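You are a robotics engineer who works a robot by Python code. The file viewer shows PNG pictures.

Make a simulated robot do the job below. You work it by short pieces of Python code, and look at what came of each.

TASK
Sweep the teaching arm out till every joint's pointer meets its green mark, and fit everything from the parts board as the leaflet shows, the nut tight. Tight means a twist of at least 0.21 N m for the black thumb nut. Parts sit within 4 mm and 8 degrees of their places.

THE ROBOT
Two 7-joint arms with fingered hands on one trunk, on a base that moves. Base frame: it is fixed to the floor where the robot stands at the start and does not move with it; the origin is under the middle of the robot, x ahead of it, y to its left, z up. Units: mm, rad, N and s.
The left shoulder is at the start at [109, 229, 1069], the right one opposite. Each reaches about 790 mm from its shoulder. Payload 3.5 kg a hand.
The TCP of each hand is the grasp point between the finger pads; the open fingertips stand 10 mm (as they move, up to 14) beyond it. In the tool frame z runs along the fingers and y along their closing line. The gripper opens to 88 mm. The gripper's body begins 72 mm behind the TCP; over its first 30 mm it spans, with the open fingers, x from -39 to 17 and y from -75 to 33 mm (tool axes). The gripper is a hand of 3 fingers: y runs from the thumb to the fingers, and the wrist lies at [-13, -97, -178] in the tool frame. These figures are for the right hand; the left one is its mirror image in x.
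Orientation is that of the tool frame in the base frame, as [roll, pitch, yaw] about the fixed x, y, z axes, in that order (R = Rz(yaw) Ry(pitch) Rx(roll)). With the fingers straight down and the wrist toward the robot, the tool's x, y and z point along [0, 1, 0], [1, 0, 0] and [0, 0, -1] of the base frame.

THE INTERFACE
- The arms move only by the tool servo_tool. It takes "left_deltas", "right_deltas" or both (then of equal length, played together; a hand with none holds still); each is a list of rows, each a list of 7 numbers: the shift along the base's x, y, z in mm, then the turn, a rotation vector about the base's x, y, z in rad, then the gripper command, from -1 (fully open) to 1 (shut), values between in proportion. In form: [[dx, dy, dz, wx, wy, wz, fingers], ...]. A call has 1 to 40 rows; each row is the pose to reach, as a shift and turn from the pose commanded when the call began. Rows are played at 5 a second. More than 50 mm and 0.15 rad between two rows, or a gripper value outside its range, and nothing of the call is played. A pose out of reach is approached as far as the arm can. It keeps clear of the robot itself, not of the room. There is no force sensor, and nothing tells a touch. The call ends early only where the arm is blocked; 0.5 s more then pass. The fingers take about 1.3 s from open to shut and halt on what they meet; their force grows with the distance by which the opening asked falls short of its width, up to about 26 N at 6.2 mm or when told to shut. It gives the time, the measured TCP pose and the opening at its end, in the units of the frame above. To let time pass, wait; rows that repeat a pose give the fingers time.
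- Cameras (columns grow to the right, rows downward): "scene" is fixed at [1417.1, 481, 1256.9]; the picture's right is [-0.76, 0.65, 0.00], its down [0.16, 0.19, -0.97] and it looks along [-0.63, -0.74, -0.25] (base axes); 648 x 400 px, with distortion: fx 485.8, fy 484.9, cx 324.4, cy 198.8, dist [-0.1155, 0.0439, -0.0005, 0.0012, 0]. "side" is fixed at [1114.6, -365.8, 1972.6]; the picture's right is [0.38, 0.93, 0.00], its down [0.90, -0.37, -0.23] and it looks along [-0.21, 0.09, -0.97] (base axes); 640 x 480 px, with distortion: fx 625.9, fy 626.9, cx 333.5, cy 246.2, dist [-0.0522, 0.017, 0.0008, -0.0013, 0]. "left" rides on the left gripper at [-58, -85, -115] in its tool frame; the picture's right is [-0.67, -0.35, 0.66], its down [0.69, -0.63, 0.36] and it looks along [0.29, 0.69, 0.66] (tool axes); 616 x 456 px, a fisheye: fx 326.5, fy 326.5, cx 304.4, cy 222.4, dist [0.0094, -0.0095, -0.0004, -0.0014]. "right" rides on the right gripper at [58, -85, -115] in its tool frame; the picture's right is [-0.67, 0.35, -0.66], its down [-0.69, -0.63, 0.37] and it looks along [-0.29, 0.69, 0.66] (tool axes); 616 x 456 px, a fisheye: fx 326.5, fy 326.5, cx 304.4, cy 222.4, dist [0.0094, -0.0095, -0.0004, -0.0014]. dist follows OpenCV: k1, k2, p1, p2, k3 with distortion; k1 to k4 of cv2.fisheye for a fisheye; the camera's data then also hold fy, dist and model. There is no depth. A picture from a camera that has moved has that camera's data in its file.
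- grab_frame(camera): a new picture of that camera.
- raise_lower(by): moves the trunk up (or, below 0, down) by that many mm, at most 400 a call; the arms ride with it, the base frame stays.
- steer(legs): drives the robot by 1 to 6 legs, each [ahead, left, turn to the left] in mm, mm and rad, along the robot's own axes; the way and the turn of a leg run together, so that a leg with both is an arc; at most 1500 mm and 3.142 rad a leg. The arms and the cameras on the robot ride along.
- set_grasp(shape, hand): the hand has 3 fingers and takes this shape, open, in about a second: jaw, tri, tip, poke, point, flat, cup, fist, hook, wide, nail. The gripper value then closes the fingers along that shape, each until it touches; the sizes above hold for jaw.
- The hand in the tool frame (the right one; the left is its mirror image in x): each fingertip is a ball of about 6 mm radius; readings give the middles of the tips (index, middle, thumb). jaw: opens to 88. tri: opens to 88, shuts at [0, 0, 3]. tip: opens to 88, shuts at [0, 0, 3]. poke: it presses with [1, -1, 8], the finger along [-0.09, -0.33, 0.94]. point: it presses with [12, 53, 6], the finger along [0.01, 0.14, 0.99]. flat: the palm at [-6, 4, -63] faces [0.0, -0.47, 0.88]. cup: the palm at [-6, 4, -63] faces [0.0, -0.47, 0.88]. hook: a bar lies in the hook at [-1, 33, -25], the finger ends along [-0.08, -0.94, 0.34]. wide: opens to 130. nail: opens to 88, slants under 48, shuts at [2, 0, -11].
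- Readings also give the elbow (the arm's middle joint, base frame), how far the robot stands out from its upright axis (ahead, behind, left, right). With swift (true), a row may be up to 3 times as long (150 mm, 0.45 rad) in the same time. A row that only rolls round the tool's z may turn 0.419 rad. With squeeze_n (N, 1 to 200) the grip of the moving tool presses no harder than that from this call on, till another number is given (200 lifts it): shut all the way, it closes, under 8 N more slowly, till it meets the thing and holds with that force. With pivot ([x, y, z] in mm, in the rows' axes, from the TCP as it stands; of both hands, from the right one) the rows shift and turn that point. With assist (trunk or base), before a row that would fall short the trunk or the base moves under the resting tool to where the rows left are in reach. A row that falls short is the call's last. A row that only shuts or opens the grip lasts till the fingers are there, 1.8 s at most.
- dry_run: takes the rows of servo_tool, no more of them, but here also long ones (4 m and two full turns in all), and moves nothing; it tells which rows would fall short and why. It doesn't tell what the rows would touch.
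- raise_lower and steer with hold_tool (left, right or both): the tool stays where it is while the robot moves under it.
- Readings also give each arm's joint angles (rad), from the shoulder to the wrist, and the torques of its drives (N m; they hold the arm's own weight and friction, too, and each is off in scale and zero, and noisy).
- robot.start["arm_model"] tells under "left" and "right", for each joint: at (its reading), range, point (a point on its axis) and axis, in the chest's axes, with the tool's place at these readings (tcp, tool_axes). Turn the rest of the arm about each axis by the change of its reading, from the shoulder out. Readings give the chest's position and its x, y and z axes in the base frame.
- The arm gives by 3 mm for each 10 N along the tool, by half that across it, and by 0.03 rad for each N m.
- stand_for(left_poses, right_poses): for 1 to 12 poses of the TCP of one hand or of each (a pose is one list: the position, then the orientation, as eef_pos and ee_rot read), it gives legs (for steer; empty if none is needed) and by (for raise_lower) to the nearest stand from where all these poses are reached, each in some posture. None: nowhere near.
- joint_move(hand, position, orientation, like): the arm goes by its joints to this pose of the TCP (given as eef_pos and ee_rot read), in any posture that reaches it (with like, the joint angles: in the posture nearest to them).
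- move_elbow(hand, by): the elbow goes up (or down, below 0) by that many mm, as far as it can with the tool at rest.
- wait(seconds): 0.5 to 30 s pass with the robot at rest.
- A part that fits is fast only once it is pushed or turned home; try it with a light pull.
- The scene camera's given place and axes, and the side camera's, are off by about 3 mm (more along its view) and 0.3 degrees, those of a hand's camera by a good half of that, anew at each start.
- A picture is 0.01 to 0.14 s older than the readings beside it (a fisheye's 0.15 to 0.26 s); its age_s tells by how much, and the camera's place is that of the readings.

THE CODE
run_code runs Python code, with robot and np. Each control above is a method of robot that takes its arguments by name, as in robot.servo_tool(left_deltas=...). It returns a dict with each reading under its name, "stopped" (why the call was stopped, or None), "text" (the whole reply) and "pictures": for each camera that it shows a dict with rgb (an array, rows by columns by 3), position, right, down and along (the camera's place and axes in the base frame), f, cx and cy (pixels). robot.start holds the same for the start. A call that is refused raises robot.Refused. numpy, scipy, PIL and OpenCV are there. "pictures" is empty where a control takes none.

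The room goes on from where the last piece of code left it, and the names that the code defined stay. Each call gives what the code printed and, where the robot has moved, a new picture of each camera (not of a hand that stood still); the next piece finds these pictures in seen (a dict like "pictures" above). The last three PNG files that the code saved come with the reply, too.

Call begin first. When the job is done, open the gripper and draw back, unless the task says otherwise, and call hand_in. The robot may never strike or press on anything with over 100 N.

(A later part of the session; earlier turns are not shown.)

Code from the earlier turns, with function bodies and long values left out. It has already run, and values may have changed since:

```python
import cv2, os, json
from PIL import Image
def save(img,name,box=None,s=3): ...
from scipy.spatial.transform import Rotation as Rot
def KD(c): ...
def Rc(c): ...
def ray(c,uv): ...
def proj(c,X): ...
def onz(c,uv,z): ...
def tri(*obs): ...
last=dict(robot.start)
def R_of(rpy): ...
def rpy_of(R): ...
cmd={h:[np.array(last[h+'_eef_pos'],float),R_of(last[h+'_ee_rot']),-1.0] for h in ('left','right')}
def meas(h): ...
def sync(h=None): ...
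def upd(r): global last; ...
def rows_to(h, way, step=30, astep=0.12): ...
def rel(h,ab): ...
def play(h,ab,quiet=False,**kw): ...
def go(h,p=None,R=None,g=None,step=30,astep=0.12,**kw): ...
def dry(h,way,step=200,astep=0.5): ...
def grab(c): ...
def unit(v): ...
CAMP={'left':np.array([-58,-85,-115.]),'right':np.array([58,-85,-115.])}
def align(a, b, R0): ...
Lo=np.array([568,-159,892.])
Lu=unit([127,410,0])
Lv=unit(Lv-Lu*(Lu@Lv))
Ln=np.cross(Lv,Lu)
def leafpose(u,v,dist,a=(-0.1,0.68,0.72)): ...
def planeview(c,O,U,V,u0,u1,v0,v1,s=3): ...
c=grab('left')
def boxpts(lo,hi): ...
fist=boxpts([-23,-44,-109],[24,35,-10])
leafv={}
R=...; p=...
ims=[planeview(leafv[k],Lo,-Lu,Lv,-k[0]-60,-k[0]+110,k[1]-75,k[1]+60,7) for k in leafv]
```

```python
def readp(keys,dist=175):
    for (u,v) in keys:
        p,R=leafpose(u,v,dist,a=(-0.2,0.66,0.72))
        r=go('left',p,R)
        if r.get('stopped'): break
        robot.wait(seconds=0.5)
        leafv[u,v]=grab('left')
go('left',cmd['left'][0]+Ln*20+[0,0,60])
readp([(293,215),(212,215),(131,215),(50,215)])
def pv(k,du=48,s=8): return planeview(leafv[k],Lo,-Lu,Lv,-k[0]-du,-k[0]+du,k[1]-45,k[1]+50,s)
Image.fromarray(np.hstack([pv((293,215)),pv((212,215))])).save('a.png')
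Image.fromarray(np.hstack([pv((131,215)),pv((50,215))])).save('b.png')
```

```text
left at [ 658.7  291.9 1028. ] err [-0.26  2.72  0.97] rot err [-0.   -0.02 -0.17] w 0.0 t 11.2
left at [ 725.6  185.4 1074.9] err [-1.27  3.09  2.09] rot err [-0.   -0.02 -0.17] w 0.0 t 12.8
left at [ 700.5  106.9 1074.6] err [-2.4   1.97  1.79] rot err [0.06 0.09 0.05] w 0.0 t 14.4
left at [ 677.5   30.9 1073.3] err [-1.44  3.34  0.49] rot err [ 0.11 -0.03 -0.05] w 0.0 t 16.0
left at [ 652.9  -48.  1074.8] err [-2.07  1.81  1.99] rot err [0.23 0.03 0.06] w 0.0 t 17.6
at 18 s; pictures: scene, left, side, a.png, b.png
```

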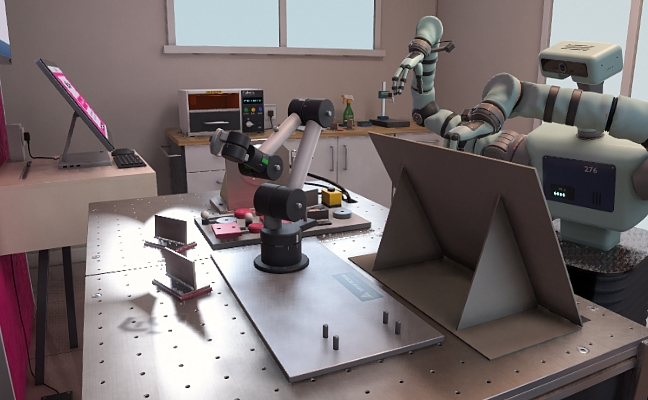

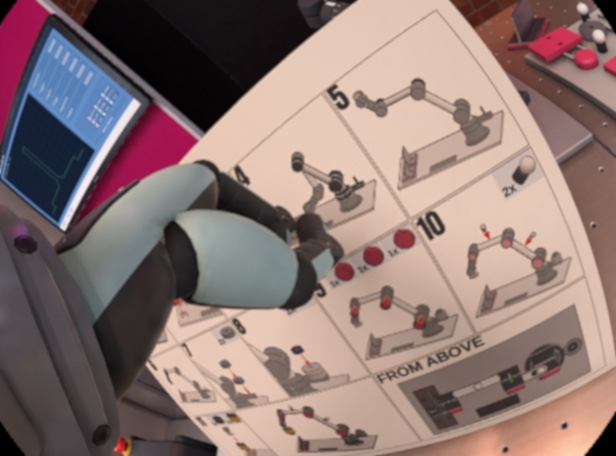

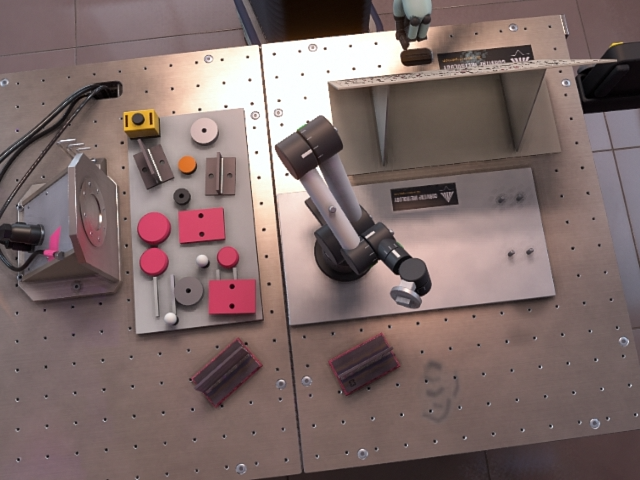

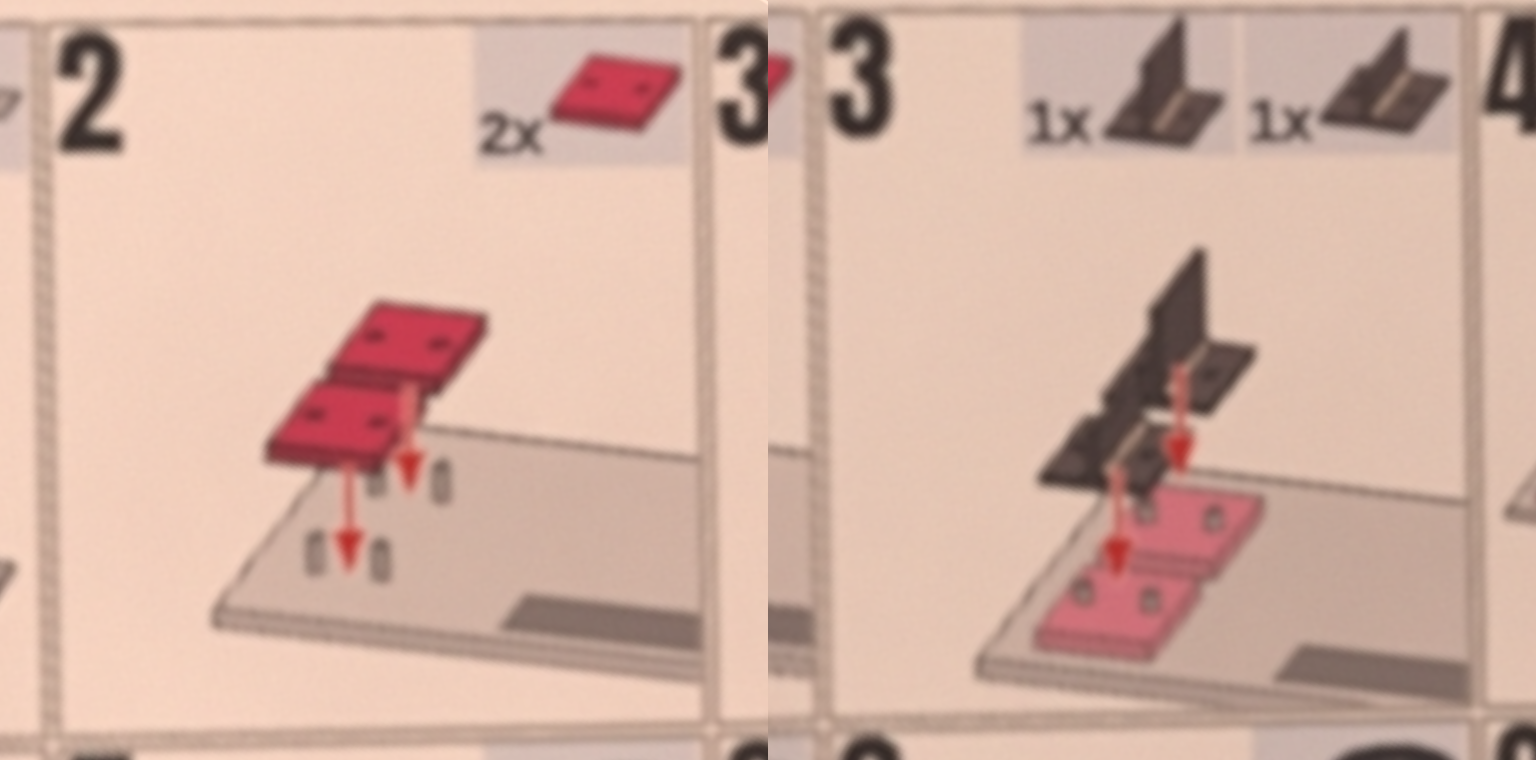

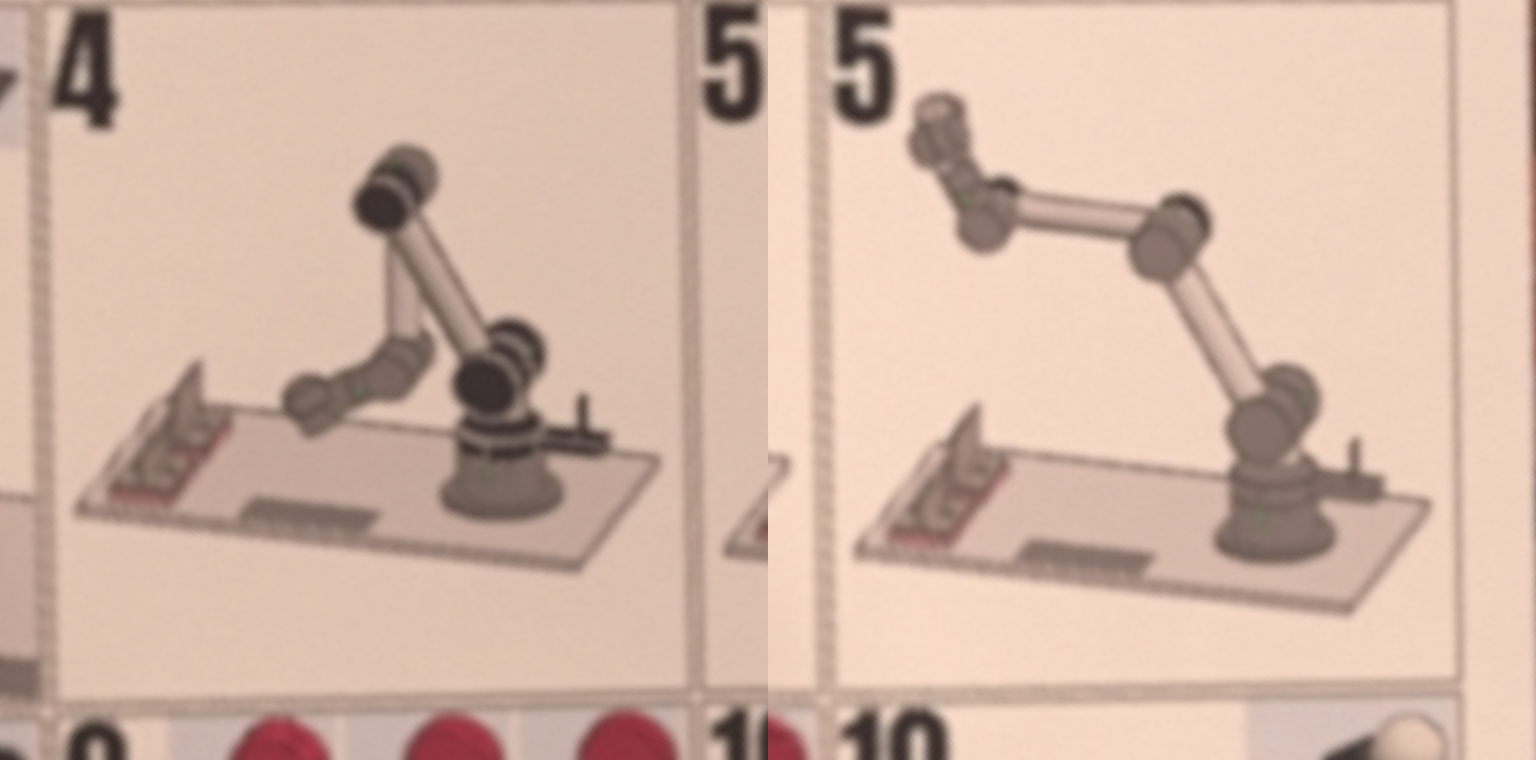

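```python
readp([(50,130),(131,130),(212,130),(293,130),(250,72),(90,72)])
Image.fromarray(np.hstack([pv((293,130)),pv((212,130))])).save('a.png')
Image.fromarray(np.hstack([pv((131,130)),pv((50,130))])).save('b.png')
Image.fromarray(np.vstack([planeview(leafv[k],Lo,-Lu,Lv,-k[0]-85,-k[0]+85,-5,100,8) for k in [(250,72),(90,72)]])).save('c.png')
```

```text
left at [ 611.9  -36.3 1002.2] err [-2.13  0.83  2.8 ] rot err [-0.   -0.02  0.01] w 0.0 t 19.2
left at [ 635.    42.6 1002.1] err [-3.    2.36  2.7 ] rot err [ 0.17  0.03 -0.17] w 0.0 t 21.5
left at [ 659.1  119.  1001.1] err [-2.87  1.39  1.7 ] rot err [ 0.06 -0.08 -0.16] w 0.0 t 23.2
left at [ 684.3  197.6 1000.7] err [-1.63  2.61  1.3 ] rot err [ 0.    0.09 -0.12] w 0.0 t 24.8
left at [644.5 165.5 950.8] err [-0.78  2.94  1.48] rot err [ 0.    0.03 -0.17] w 0.0 t 26.4
left at [594.7  12.1 951.6] err [-3.24  2.37  2.28] rot err [ 0.11 -0.08 -0.05] w 0.0 t 28.6
at 29 s; pictures: scene, left, side, a.png, b.png, c.png
```

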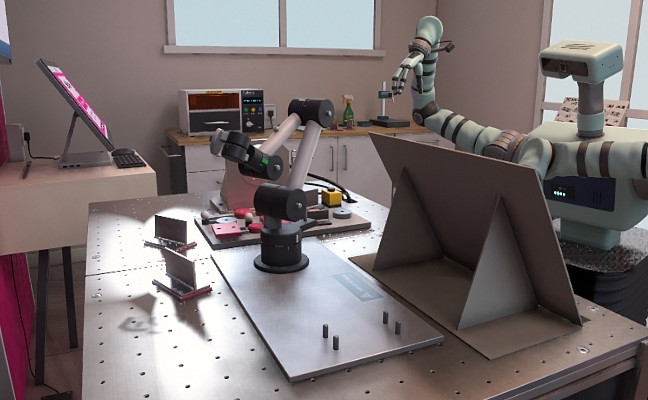

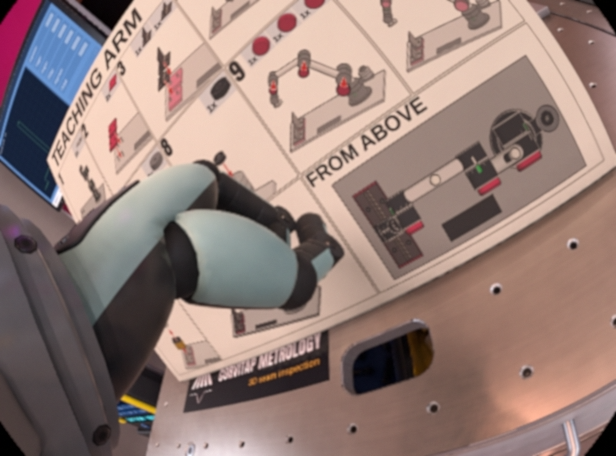

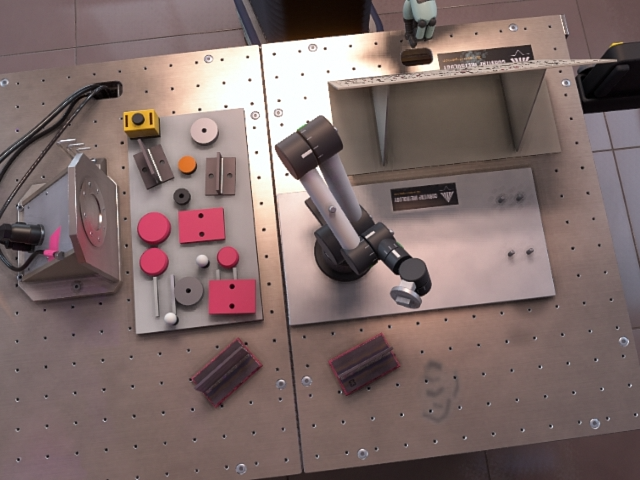

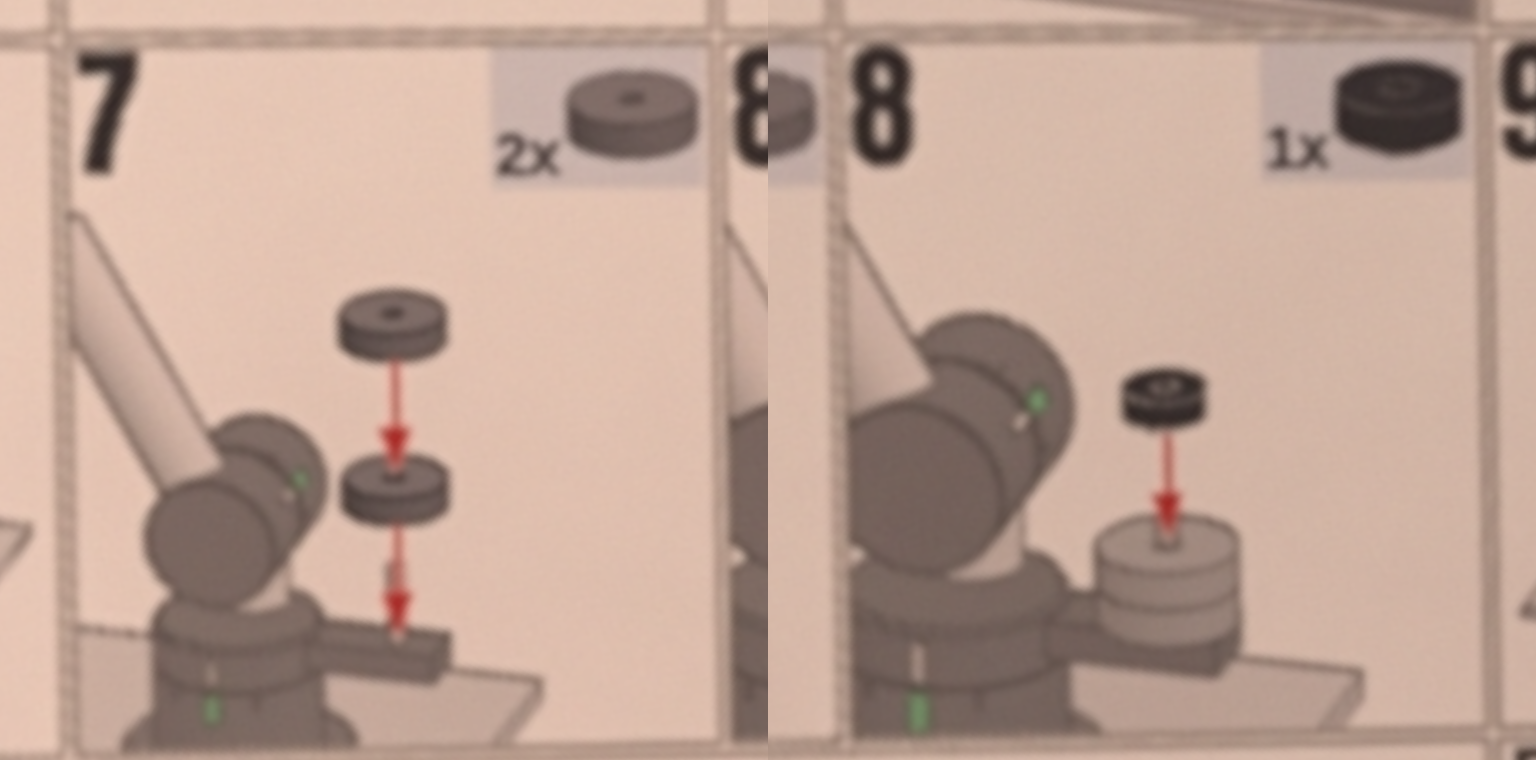

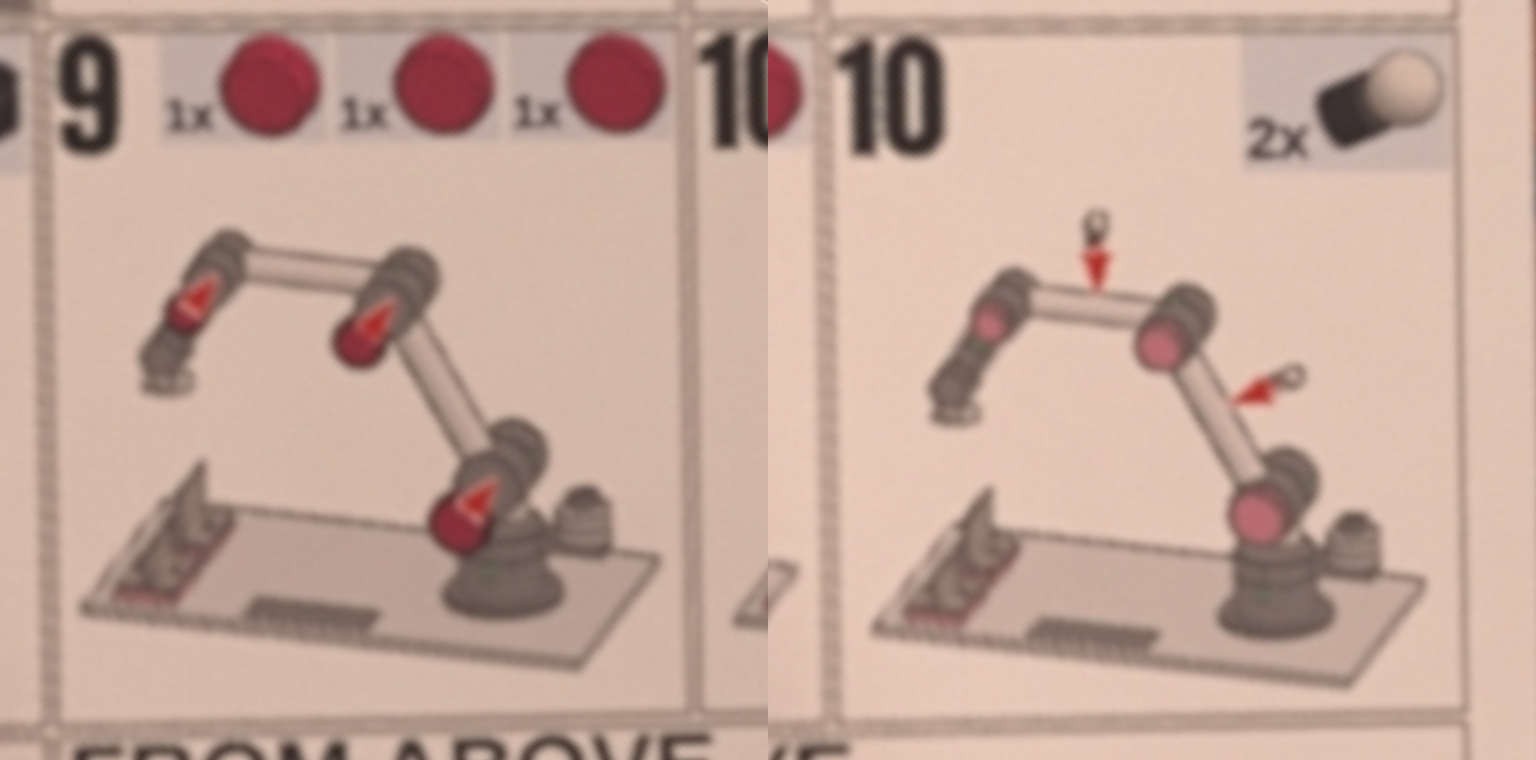

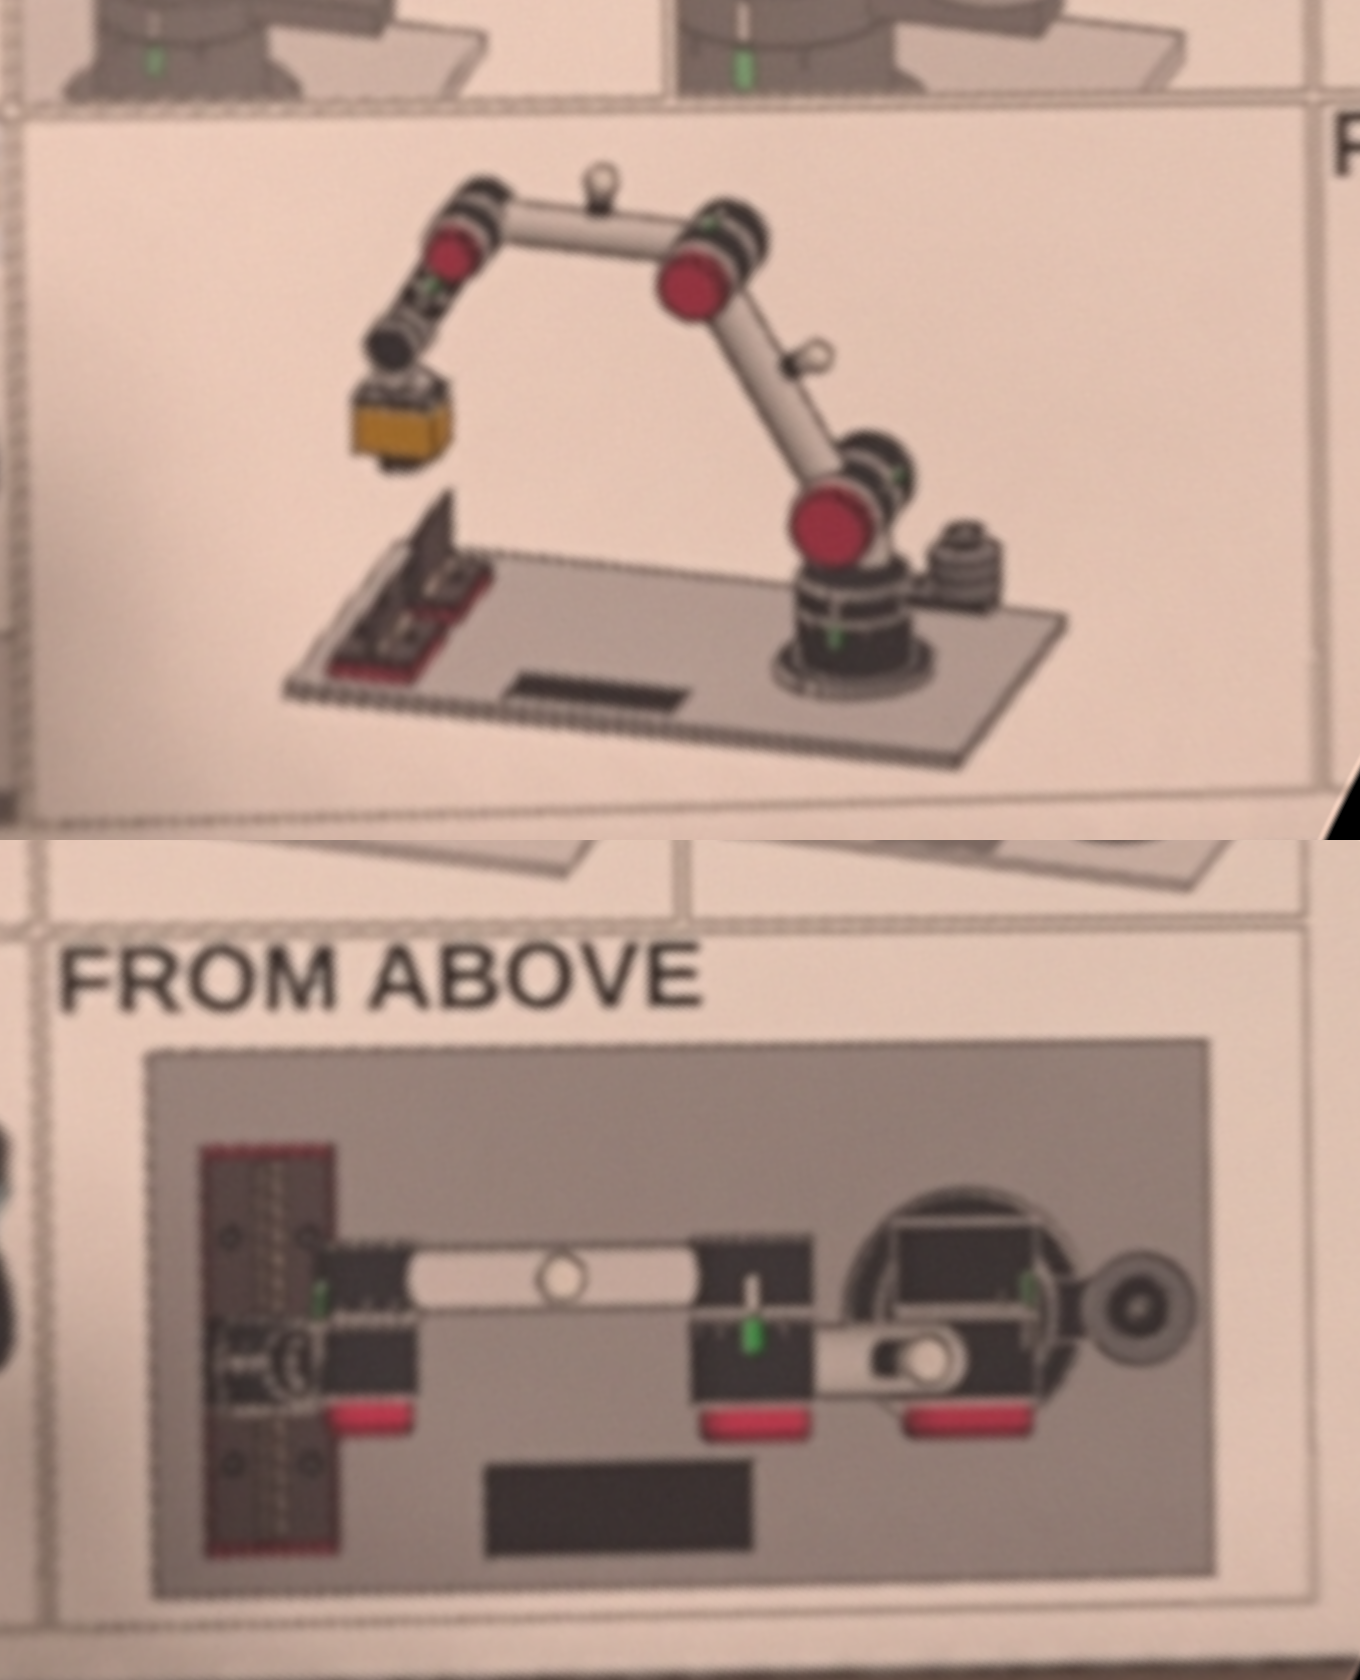

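```python
Rdown=R_of([np.pi,0,np.pi/2])
go('left',[520,60,1100],None)
go('left',[450,200,1200],Rdown)
S=grab('side');C=grab('scene')
ea=unit([128,449.6,0]); eb=np.array([ea[1],-ea[0],0]); ez=np.array([0,0,1.])
def AB(X): X=np.array(X,float); return np.stack([X@ea,X@eb,X[...,2]],-1)
def W(a,b,z): return a*ea+b*eb+z*ez
for n,uv in [('front seam',(259,45)),('front left corner',(565,15)),('far seam',(302,473)),('far left',(640,428)),('front r',(0,73)),('left edge',(640,330))]:
    X=onz(S,uv,880); print(n,X,AB(X))
for n,uv in [('pink bottom',(33,378)),('desk leg',(40,383)),('desk leg2',(74,346))]:
    X=onz(C,uv,0); print(n,X,AB(X))
for n,uv in [('far right corner',(89,203)),('front left',(647,328)),('far',(82,399))]:
    X=onz(C,uv,880); print(n,X,AB(X))
print('leaf',AB([568,-159,892]),AB([709,-205,1145]),AB([835,204,1145]))
print(last['text'])
```

```text
left at [ 519.1   64.5 1102.1] err [-0.9  4.5  2.1] rot err [ 0.06 -0.08 -0.1 ] w 0.0 t 30.8
left at [ 447.5  203.3 1204. ] err [-2.5  3.3  4. ] rot err [ 0.06 -0.15 -0.05] w 0.0 t 32.8
front seam [ 452.09 -253.9   880.  ] [-120.41  504.33  880.  ]
front left corner [614.73 334.95 880.  ] [490.47 499.52 880.  ]
far seam [1217.8 -463.9  880. ] [-112.72 1298.28  880.  ]
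far left [1369.99   95.19  880.  ] [ 466.68 1291.57  880.  ]
front r [ 314.51 -742.24  880.  ] [-627.76  505.73  880.  ]
left edge [1222.22  173.61  880.  ] [ 501.64 1127.97  880.  ]
pink bottom [ 1252.51 -1661.46     0.  ] [-1255.    1659.58     0.  ]
desk leg [ 1235.   -1603.25     0.  ] [-1203.81  1626.8      0.  ]
desk leg2 [ 1039.01 -1827.11     0.  ] [-1472.78  1499.59     0.  ]
far right corner [ 1058.69 -1050.3    880.  ] [-720.27 1305.82  880.  ]
front left [615.27 315.96 880.  ] [472.36 505.24 880.  ]
far [1327.52  -77.17  880.  ] [ 289.28 1297.92  880.  ]
leaf [  2.6  589.83 892.  ] [  -3.03  738.04 1145.  ] [ 424.84  747.23 1145.  ]
time: 32.8
left_eef_pos: [447.5, 203.3, 1204.0]
left_ee_rot: [3.139, -0.001, 1.57]
left_grip_width: 0.0
left_shape: fist
left_fingertips: [[-3.8, -3.7, -48.8], [8.7, -6.1, -49.0], [-15.7, 15.1, -15.0]]
left_joint angles: [2.492, 1.436, -1.251, 1.881, 2.539, -2.155, 1.775]
left_joint torques: [10.33, -2.44, 3.44, -4.19, -0.1, -0.01, 0.18]
left_elbow: [244.1, 442.3, 1240.2]
right_eef_pos: [309.1, -434.1, 1208.8]
right_ee_rot: [-3.139, -0.001, 1.572]
right_grip_width: 87.7
right_shape: jaw
right_fingertips: [[5.2, 49.4, 2.3], [-9.8, 50.1, 3.1], [0.2, -50.4, 1.5]]
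right_joint angles: [-0.284, 1.791, 1.74, 1.737, -2.583, 2.847, 2.299]
right_joint torques: [1.14, 8.83, 3.31, -1.03, -0.19, -0.16, -0.05]
right_elbow: [106.3, -526.7, 1135.5]
left joints allow a turn about the tool's z of: [1.047, -0.873]
trunk travel left (down, up): [-133.0, 322.0]
robot x, y, heading: [1.1, 0.5, -0.0]
stands out: [484.0, 236.0, 506.0, 591.0]
chest position: [53.1, -0.2, 1049.8]
chest axes: [[0.9633, 0.0002, -0.2684], [0.0, 1.0, 0.0008], [0.2684, -0.0008, 0.9633]]
at 33 s; pictures: scene, left, side
```

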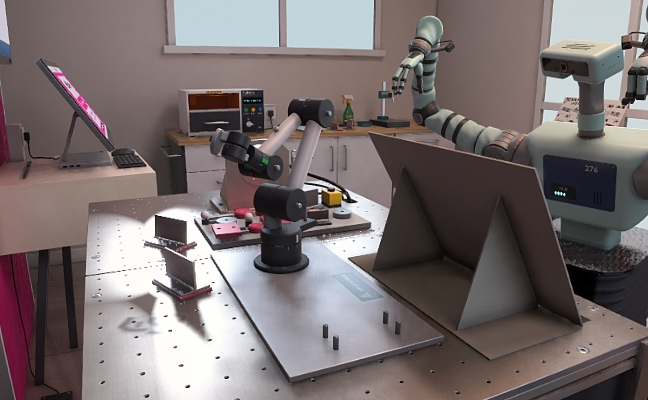

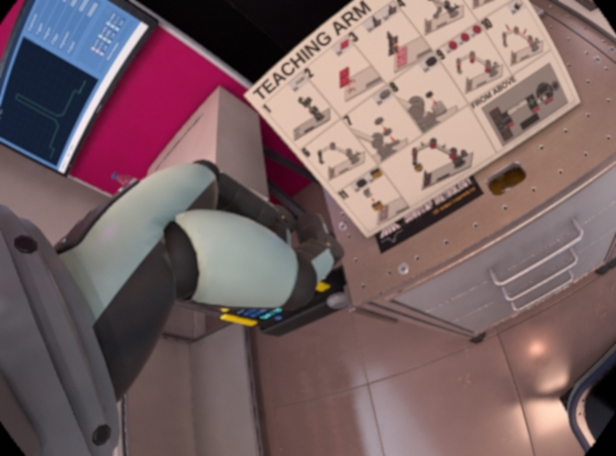

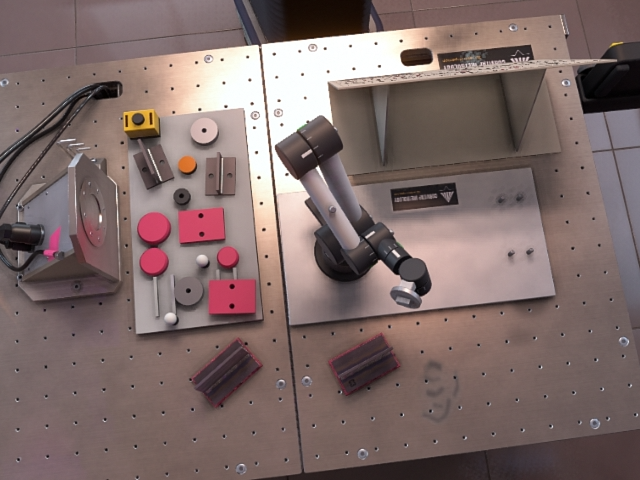

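```python
upd(robot.raise_lower(by=300)); sync(); print(last['text'])
def Rz(a): return Rot.from_rotvec([0,0,a]).as_matrix()
def Rax(ax,a): return Rot.from_rotvec(unit(ax)*a).as_matrix()
views=[]
go('left',[480,400,1480],Rz(0.5)@Rdown); robot.wait(seconds=0.5); views.append(grab('left'))
go('left',[380,480,1480],Rz(1.4)@Rdown); robot.wait(seconds=0.5); views.append(grab('left'))
save(views[0],'a.png',s=2);save(views[1],'b.png',s=2)
```

```text
time: 37.1
left_eef_pos: [448.4, 202.9, 1500.9]
left_ee_rot: [3.139, 0.001, 1.57]
left_grip_width: 0.0
left_shape: fist
left_fingertips: [[-3.8, -3.7, -48.8], [8.7, -6.1, -49.0], [-15.7, 15.1, -15.0]]
left_joint angles: [2.124, 1.269, -1.335, 1.677, 2.307, -1.895, 1.503]
left_joint torques: [13.43, -0.15, 3.76, -4.33, -0.13, 0.07, 0.0]
left_elbow: [189.3, 420.9, 1558.9]
right_eef_pos: [310.3, -434.2, 1509.5]
right_ee_rot: [3.141, -0.001, 1.57]
right_grip_width: 87.7
right_shape: jaw
right_fingertips: [[5.2, 49.4, 2.3], [-9.8, 50.1, 3.1], [0.2, -50.4, 1.5]]
right_joint angles: [0.175, 1.897, 0.721, 1.672, -2.051, 2.185, 2.73]
right_joint torques: [3.88, 10.52, 4.32, -1.67, 0.01, -0.35, -0.05]
right_elbow: [33.2, -519.5, 1474.9]
trunk travel left (down, up): [-433.0, 22.0]
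robot x, y, heading: [1.1, 0.5, -0.0]
stands out: [485.0, 230.0, 489.0, 587.0]
chest position: [-27.8, -0.3, 1357.1]
chest axes: [[1.0, 0.0, -0.0033], [0.0, 1.0, 0.0008], [0.0033, -0.0008, 1.0]]
left at [ 479.3  400.7 1479.4] err [-0.7  0.7 -0.6] rot err [0.18 0.27 0.07] w 0.0 t 39.6
left at [ 379.7  478.8 1483.1] err [-0.3 -1.2  3.1] rot err [ 0.02 -0.06  0.3 ] w 0.0 t 42.1
at 43 s; pictures: scene, right, left, side, a.png, b.png
```

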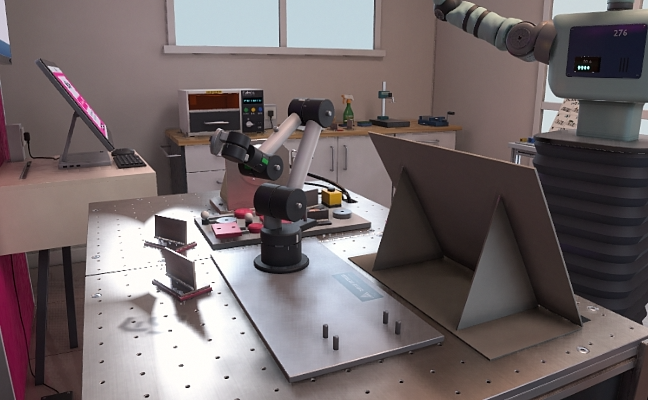

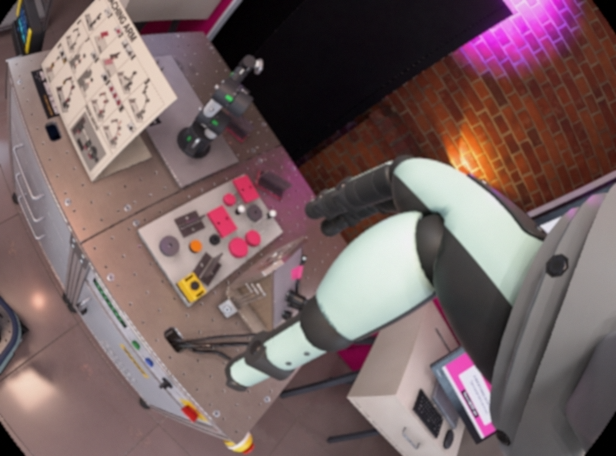

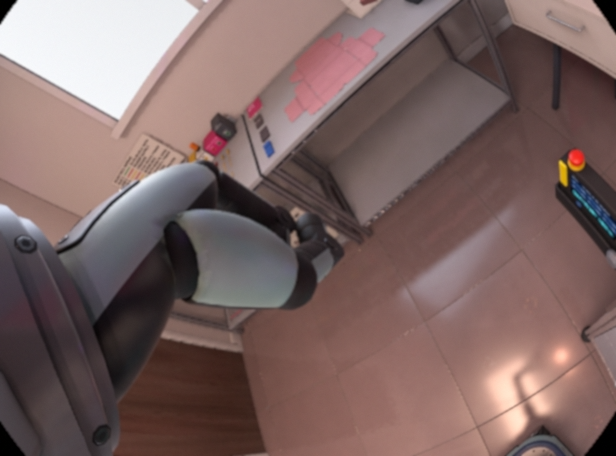

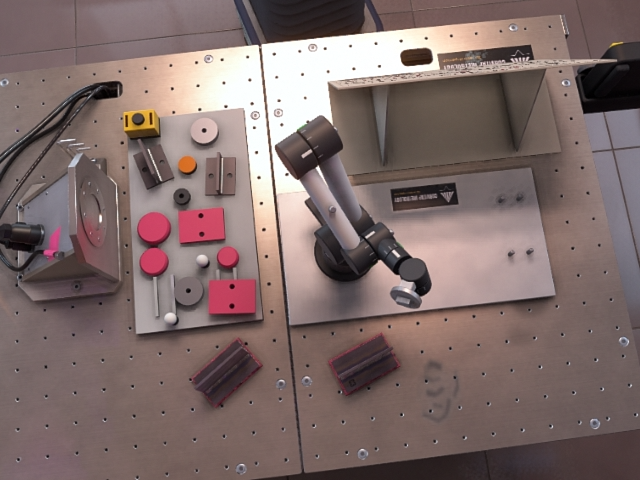

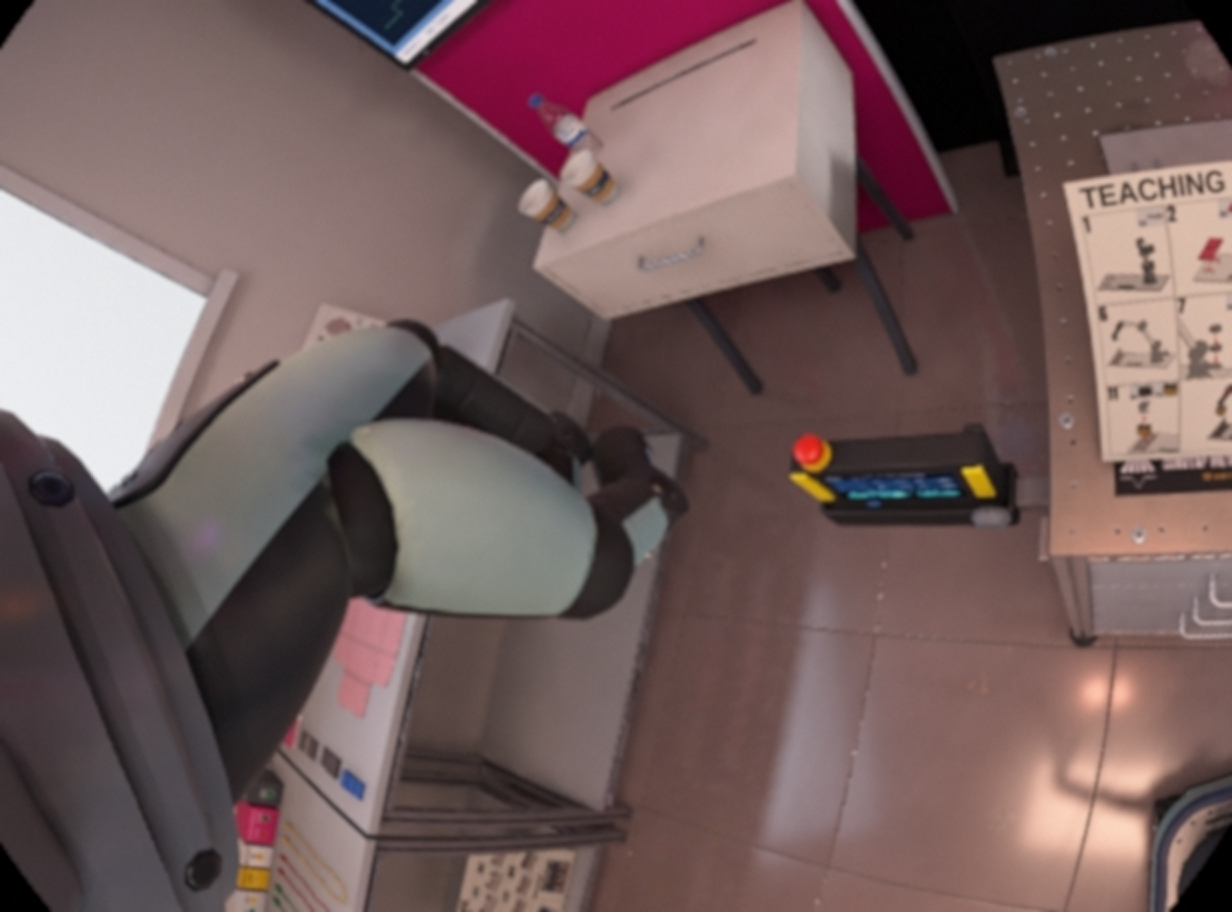

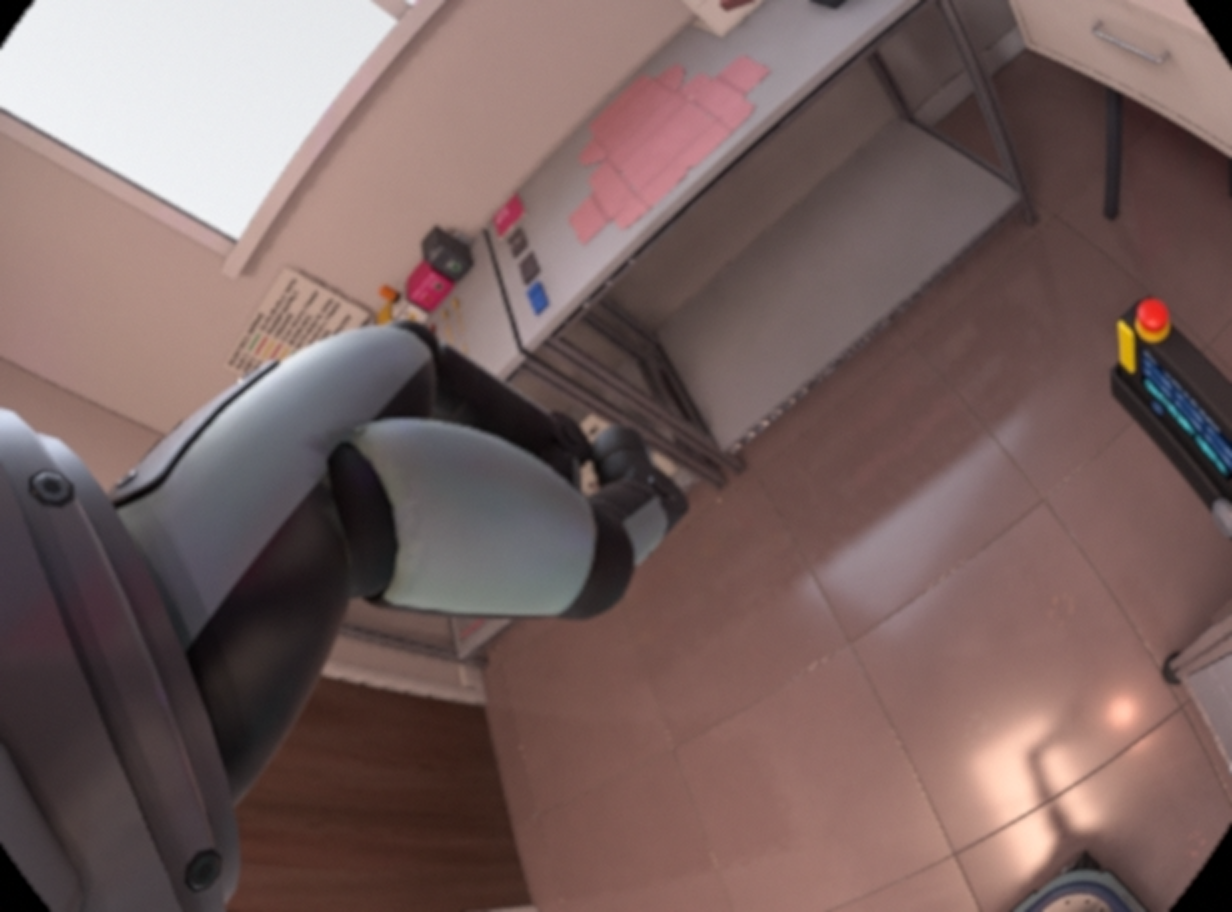

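```python
v0,v1=views
for n,uv in [('desk leg',(910,372)),('desk leg',(755,390)),('desk leg3',(908,238)),('pink corner',(955,212)),('bench leg',(702,443)),('bench leg2',(625,815)),('table leg',(1083,640)),('base',(1155,805))]:
    X=onz(v0,np.array(uv)/2,0); print(n,X,AB(X))
X=tri((v0,(405,225)),(v1,(576,158))); print('estop',X,AB(X[0]))
X=tri((v0,(496,259)),(v1,(613,258))); print('pend',X,AB(X[0]))
for z in (880,950,1000):
  for n,uv in [('desk corner',(797,176)),('desk corner2',(537,266))]:
    X=onz(v0,np.array(uv)/2,z); print(n,X,AB(X))
def topview(c,a0,a1,b0,b1,z,s=2,grid=50):
    im=planeview(c,W(0,0,z),-ea,eb,-a1,-a0,b0,b1,s).copy()
    if grid:
        for a in np.arange(np.ceil(a0/grid)*grid,a1,grid):
            x=int((a1-a)*s); cv2.line(im,(x,0),(x,10),(0,255,0),1); cv2.putText(im,str(int(a)),(x-12,22),0,0.4,(0,160,0),1)
        for b in np.arange(np.ceil(b0/grid)*grid,b1,grid):
            y=int((b1-b)*s); cv2.line(im,(0,y),(10,y),(0,255,0),1); cv2.putText(im,str(int(b)),(12,y+4),0,0.4,(0,160,0),1)
    return im
Image.fromarray(topview(S,-600,500,480,1200,892,1.5)).save('a.png')
save(S,'b.png',(260,100,450,330),5)
```

```text
desk leg [1418.85  601.1    -0.  ] [ 966.63 1200.03   -0.  ]
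desk leg [1557.45 1101.35    0.  ] [1485.72 1196.36    0.  ]
desk leg3 [1882.69  480.42    0.  ] [ 977.57 1679.19    0.  ]
pink corner [1903.97  304.1     0.  ] [ 813.82 1747.93    0.  ]
bench leg [1438.8  1315.66    0.  ] [1659.35 1023.56    0.  ]
bench leg2 [ 276.5  1634.37    0.  ] [1647.62 -181.59    0.  ]
table leg [601.26 313.91   0.  ] [466.55 492.33   0.  ]
base [193.99 184.53   0.  ] [230.6  136.04   0.  ]
estop (array([779.6 , 565.98, 948.9 ]), [0.1, 0.1]) [757.81 594.83 948.9 ]
pend (array([696.07, 394.85, 779.06]), [0.6, 0.6]) [570.35 561.35 779.06]
desk corner [1317.68  524.2   880.  ] [ 864.97 1123.79  880.  ]
desk corner2 [1494.91 1174.    880.  ] [1538.46 1116.32  880.  ]
desk corner [1231.07  503.04  950.  ] [ 820.9  1046.28  950.  ]
desk corner2 [1390.96 1089.26  950.  ] [1428.49 1039.54  950.  ]
desk corner [1169.2   487.92 1000.  ] [ 789.42  990.92 1000.  ]
desk corner2 [1316.7  1028.72 1000.  ] [1349.94  984.7  1000.  ]
at 43 s; pictures: a.png, b.png
```

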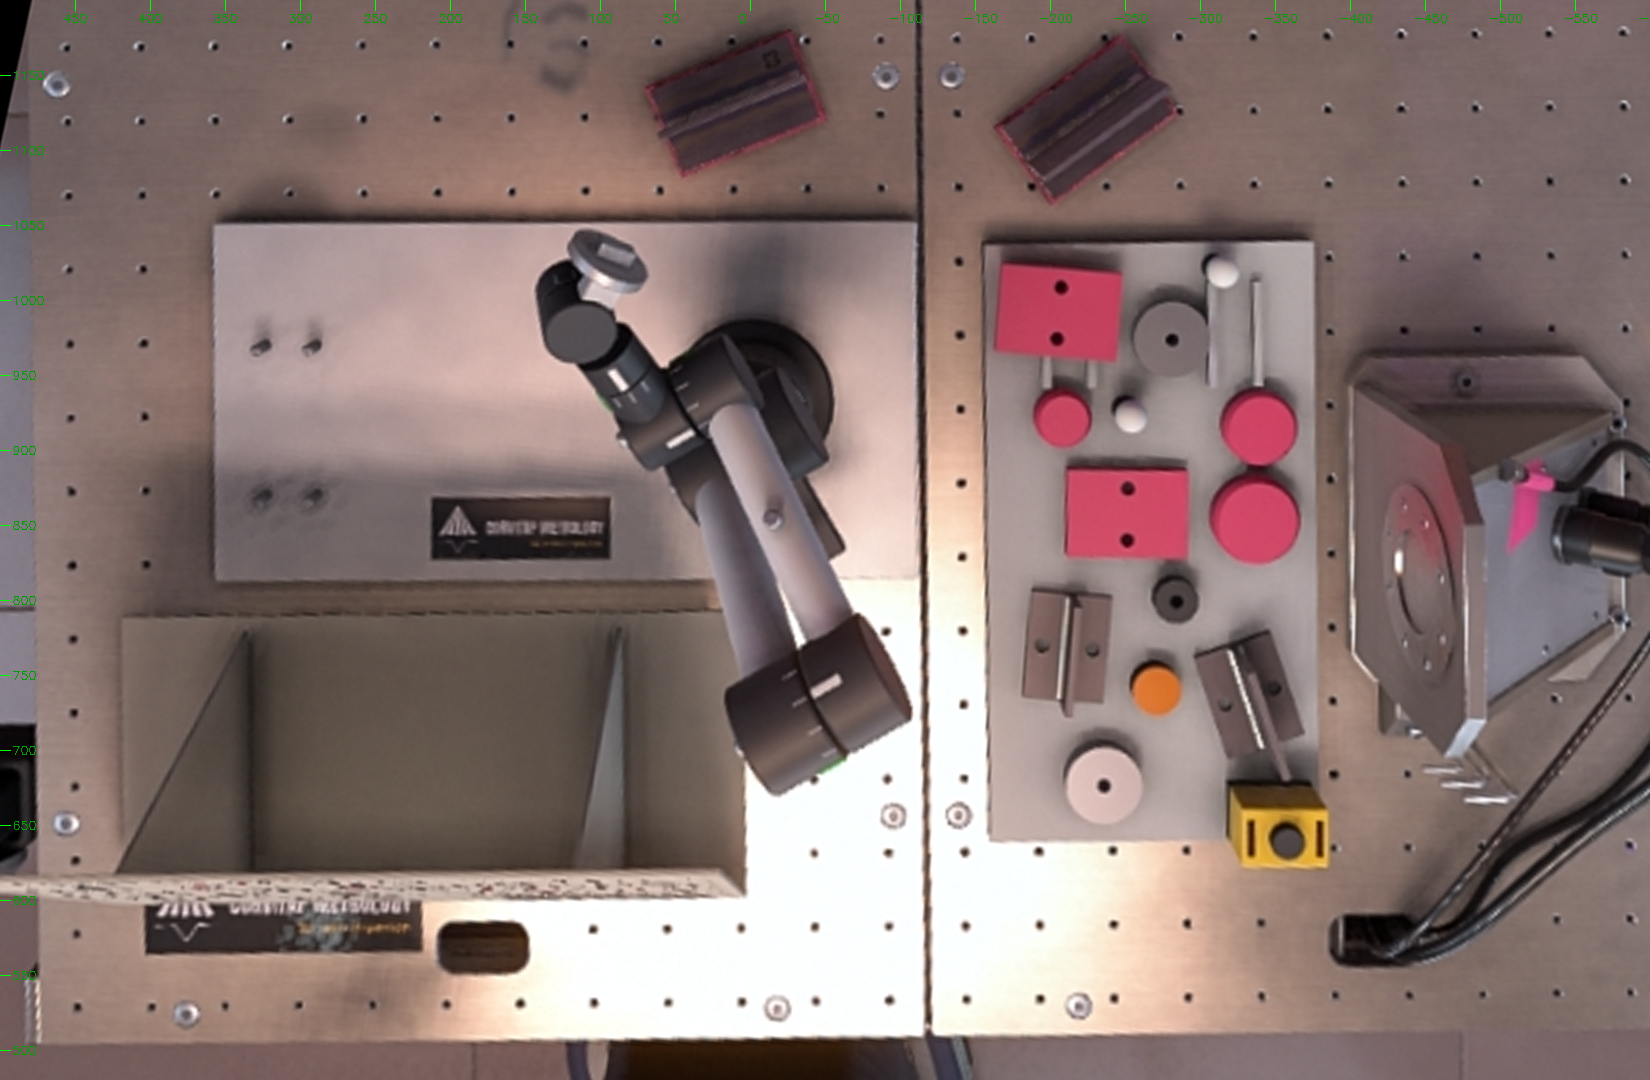

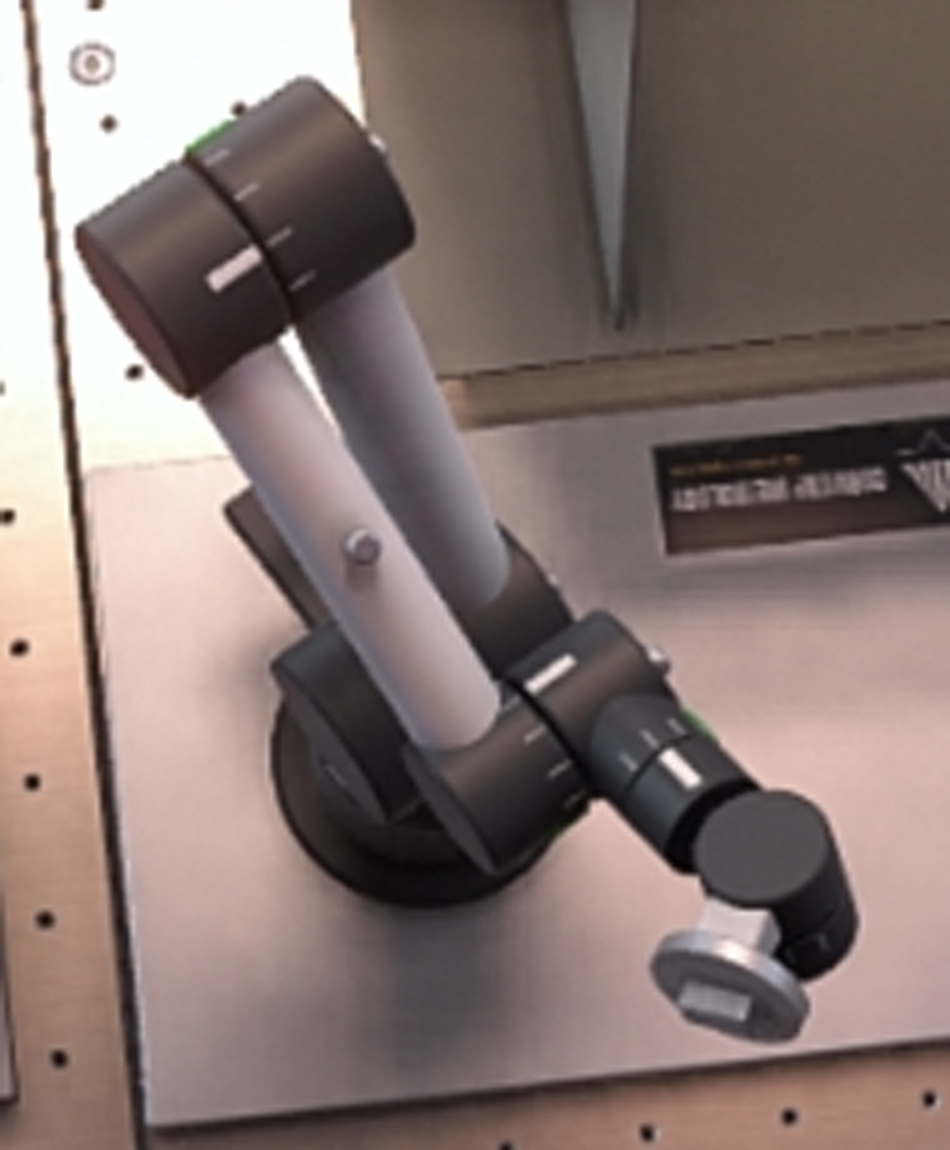

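```python
go('left',[520,500,1400],Rz(0.1)@Rdown); robot.wait(seconds=0.5); views.append(grab('left'))
go('left',[450,450,1400],Rax([0,1,0],0.6)@Rdown); robot.wait(seconds=0.5); views.append(grab('left'))
save(views[2],'a.png',s=2);save(views[3],'b.png',s=2)
```

```text
left at [ 519.7  498.9 1402.9] err [-0.3 -1.1  2.9] rot err [0.22 0.06 0.3 ] w 0.0 t 45.3
left at [ 447.9  449.  1402.3] err [-2.1 -1.   2.3] rot err [-0.    0.09  0.13] w 0.0 t 47.5
at 48 s; pictures: scene, left, side, a.png, b.png
```

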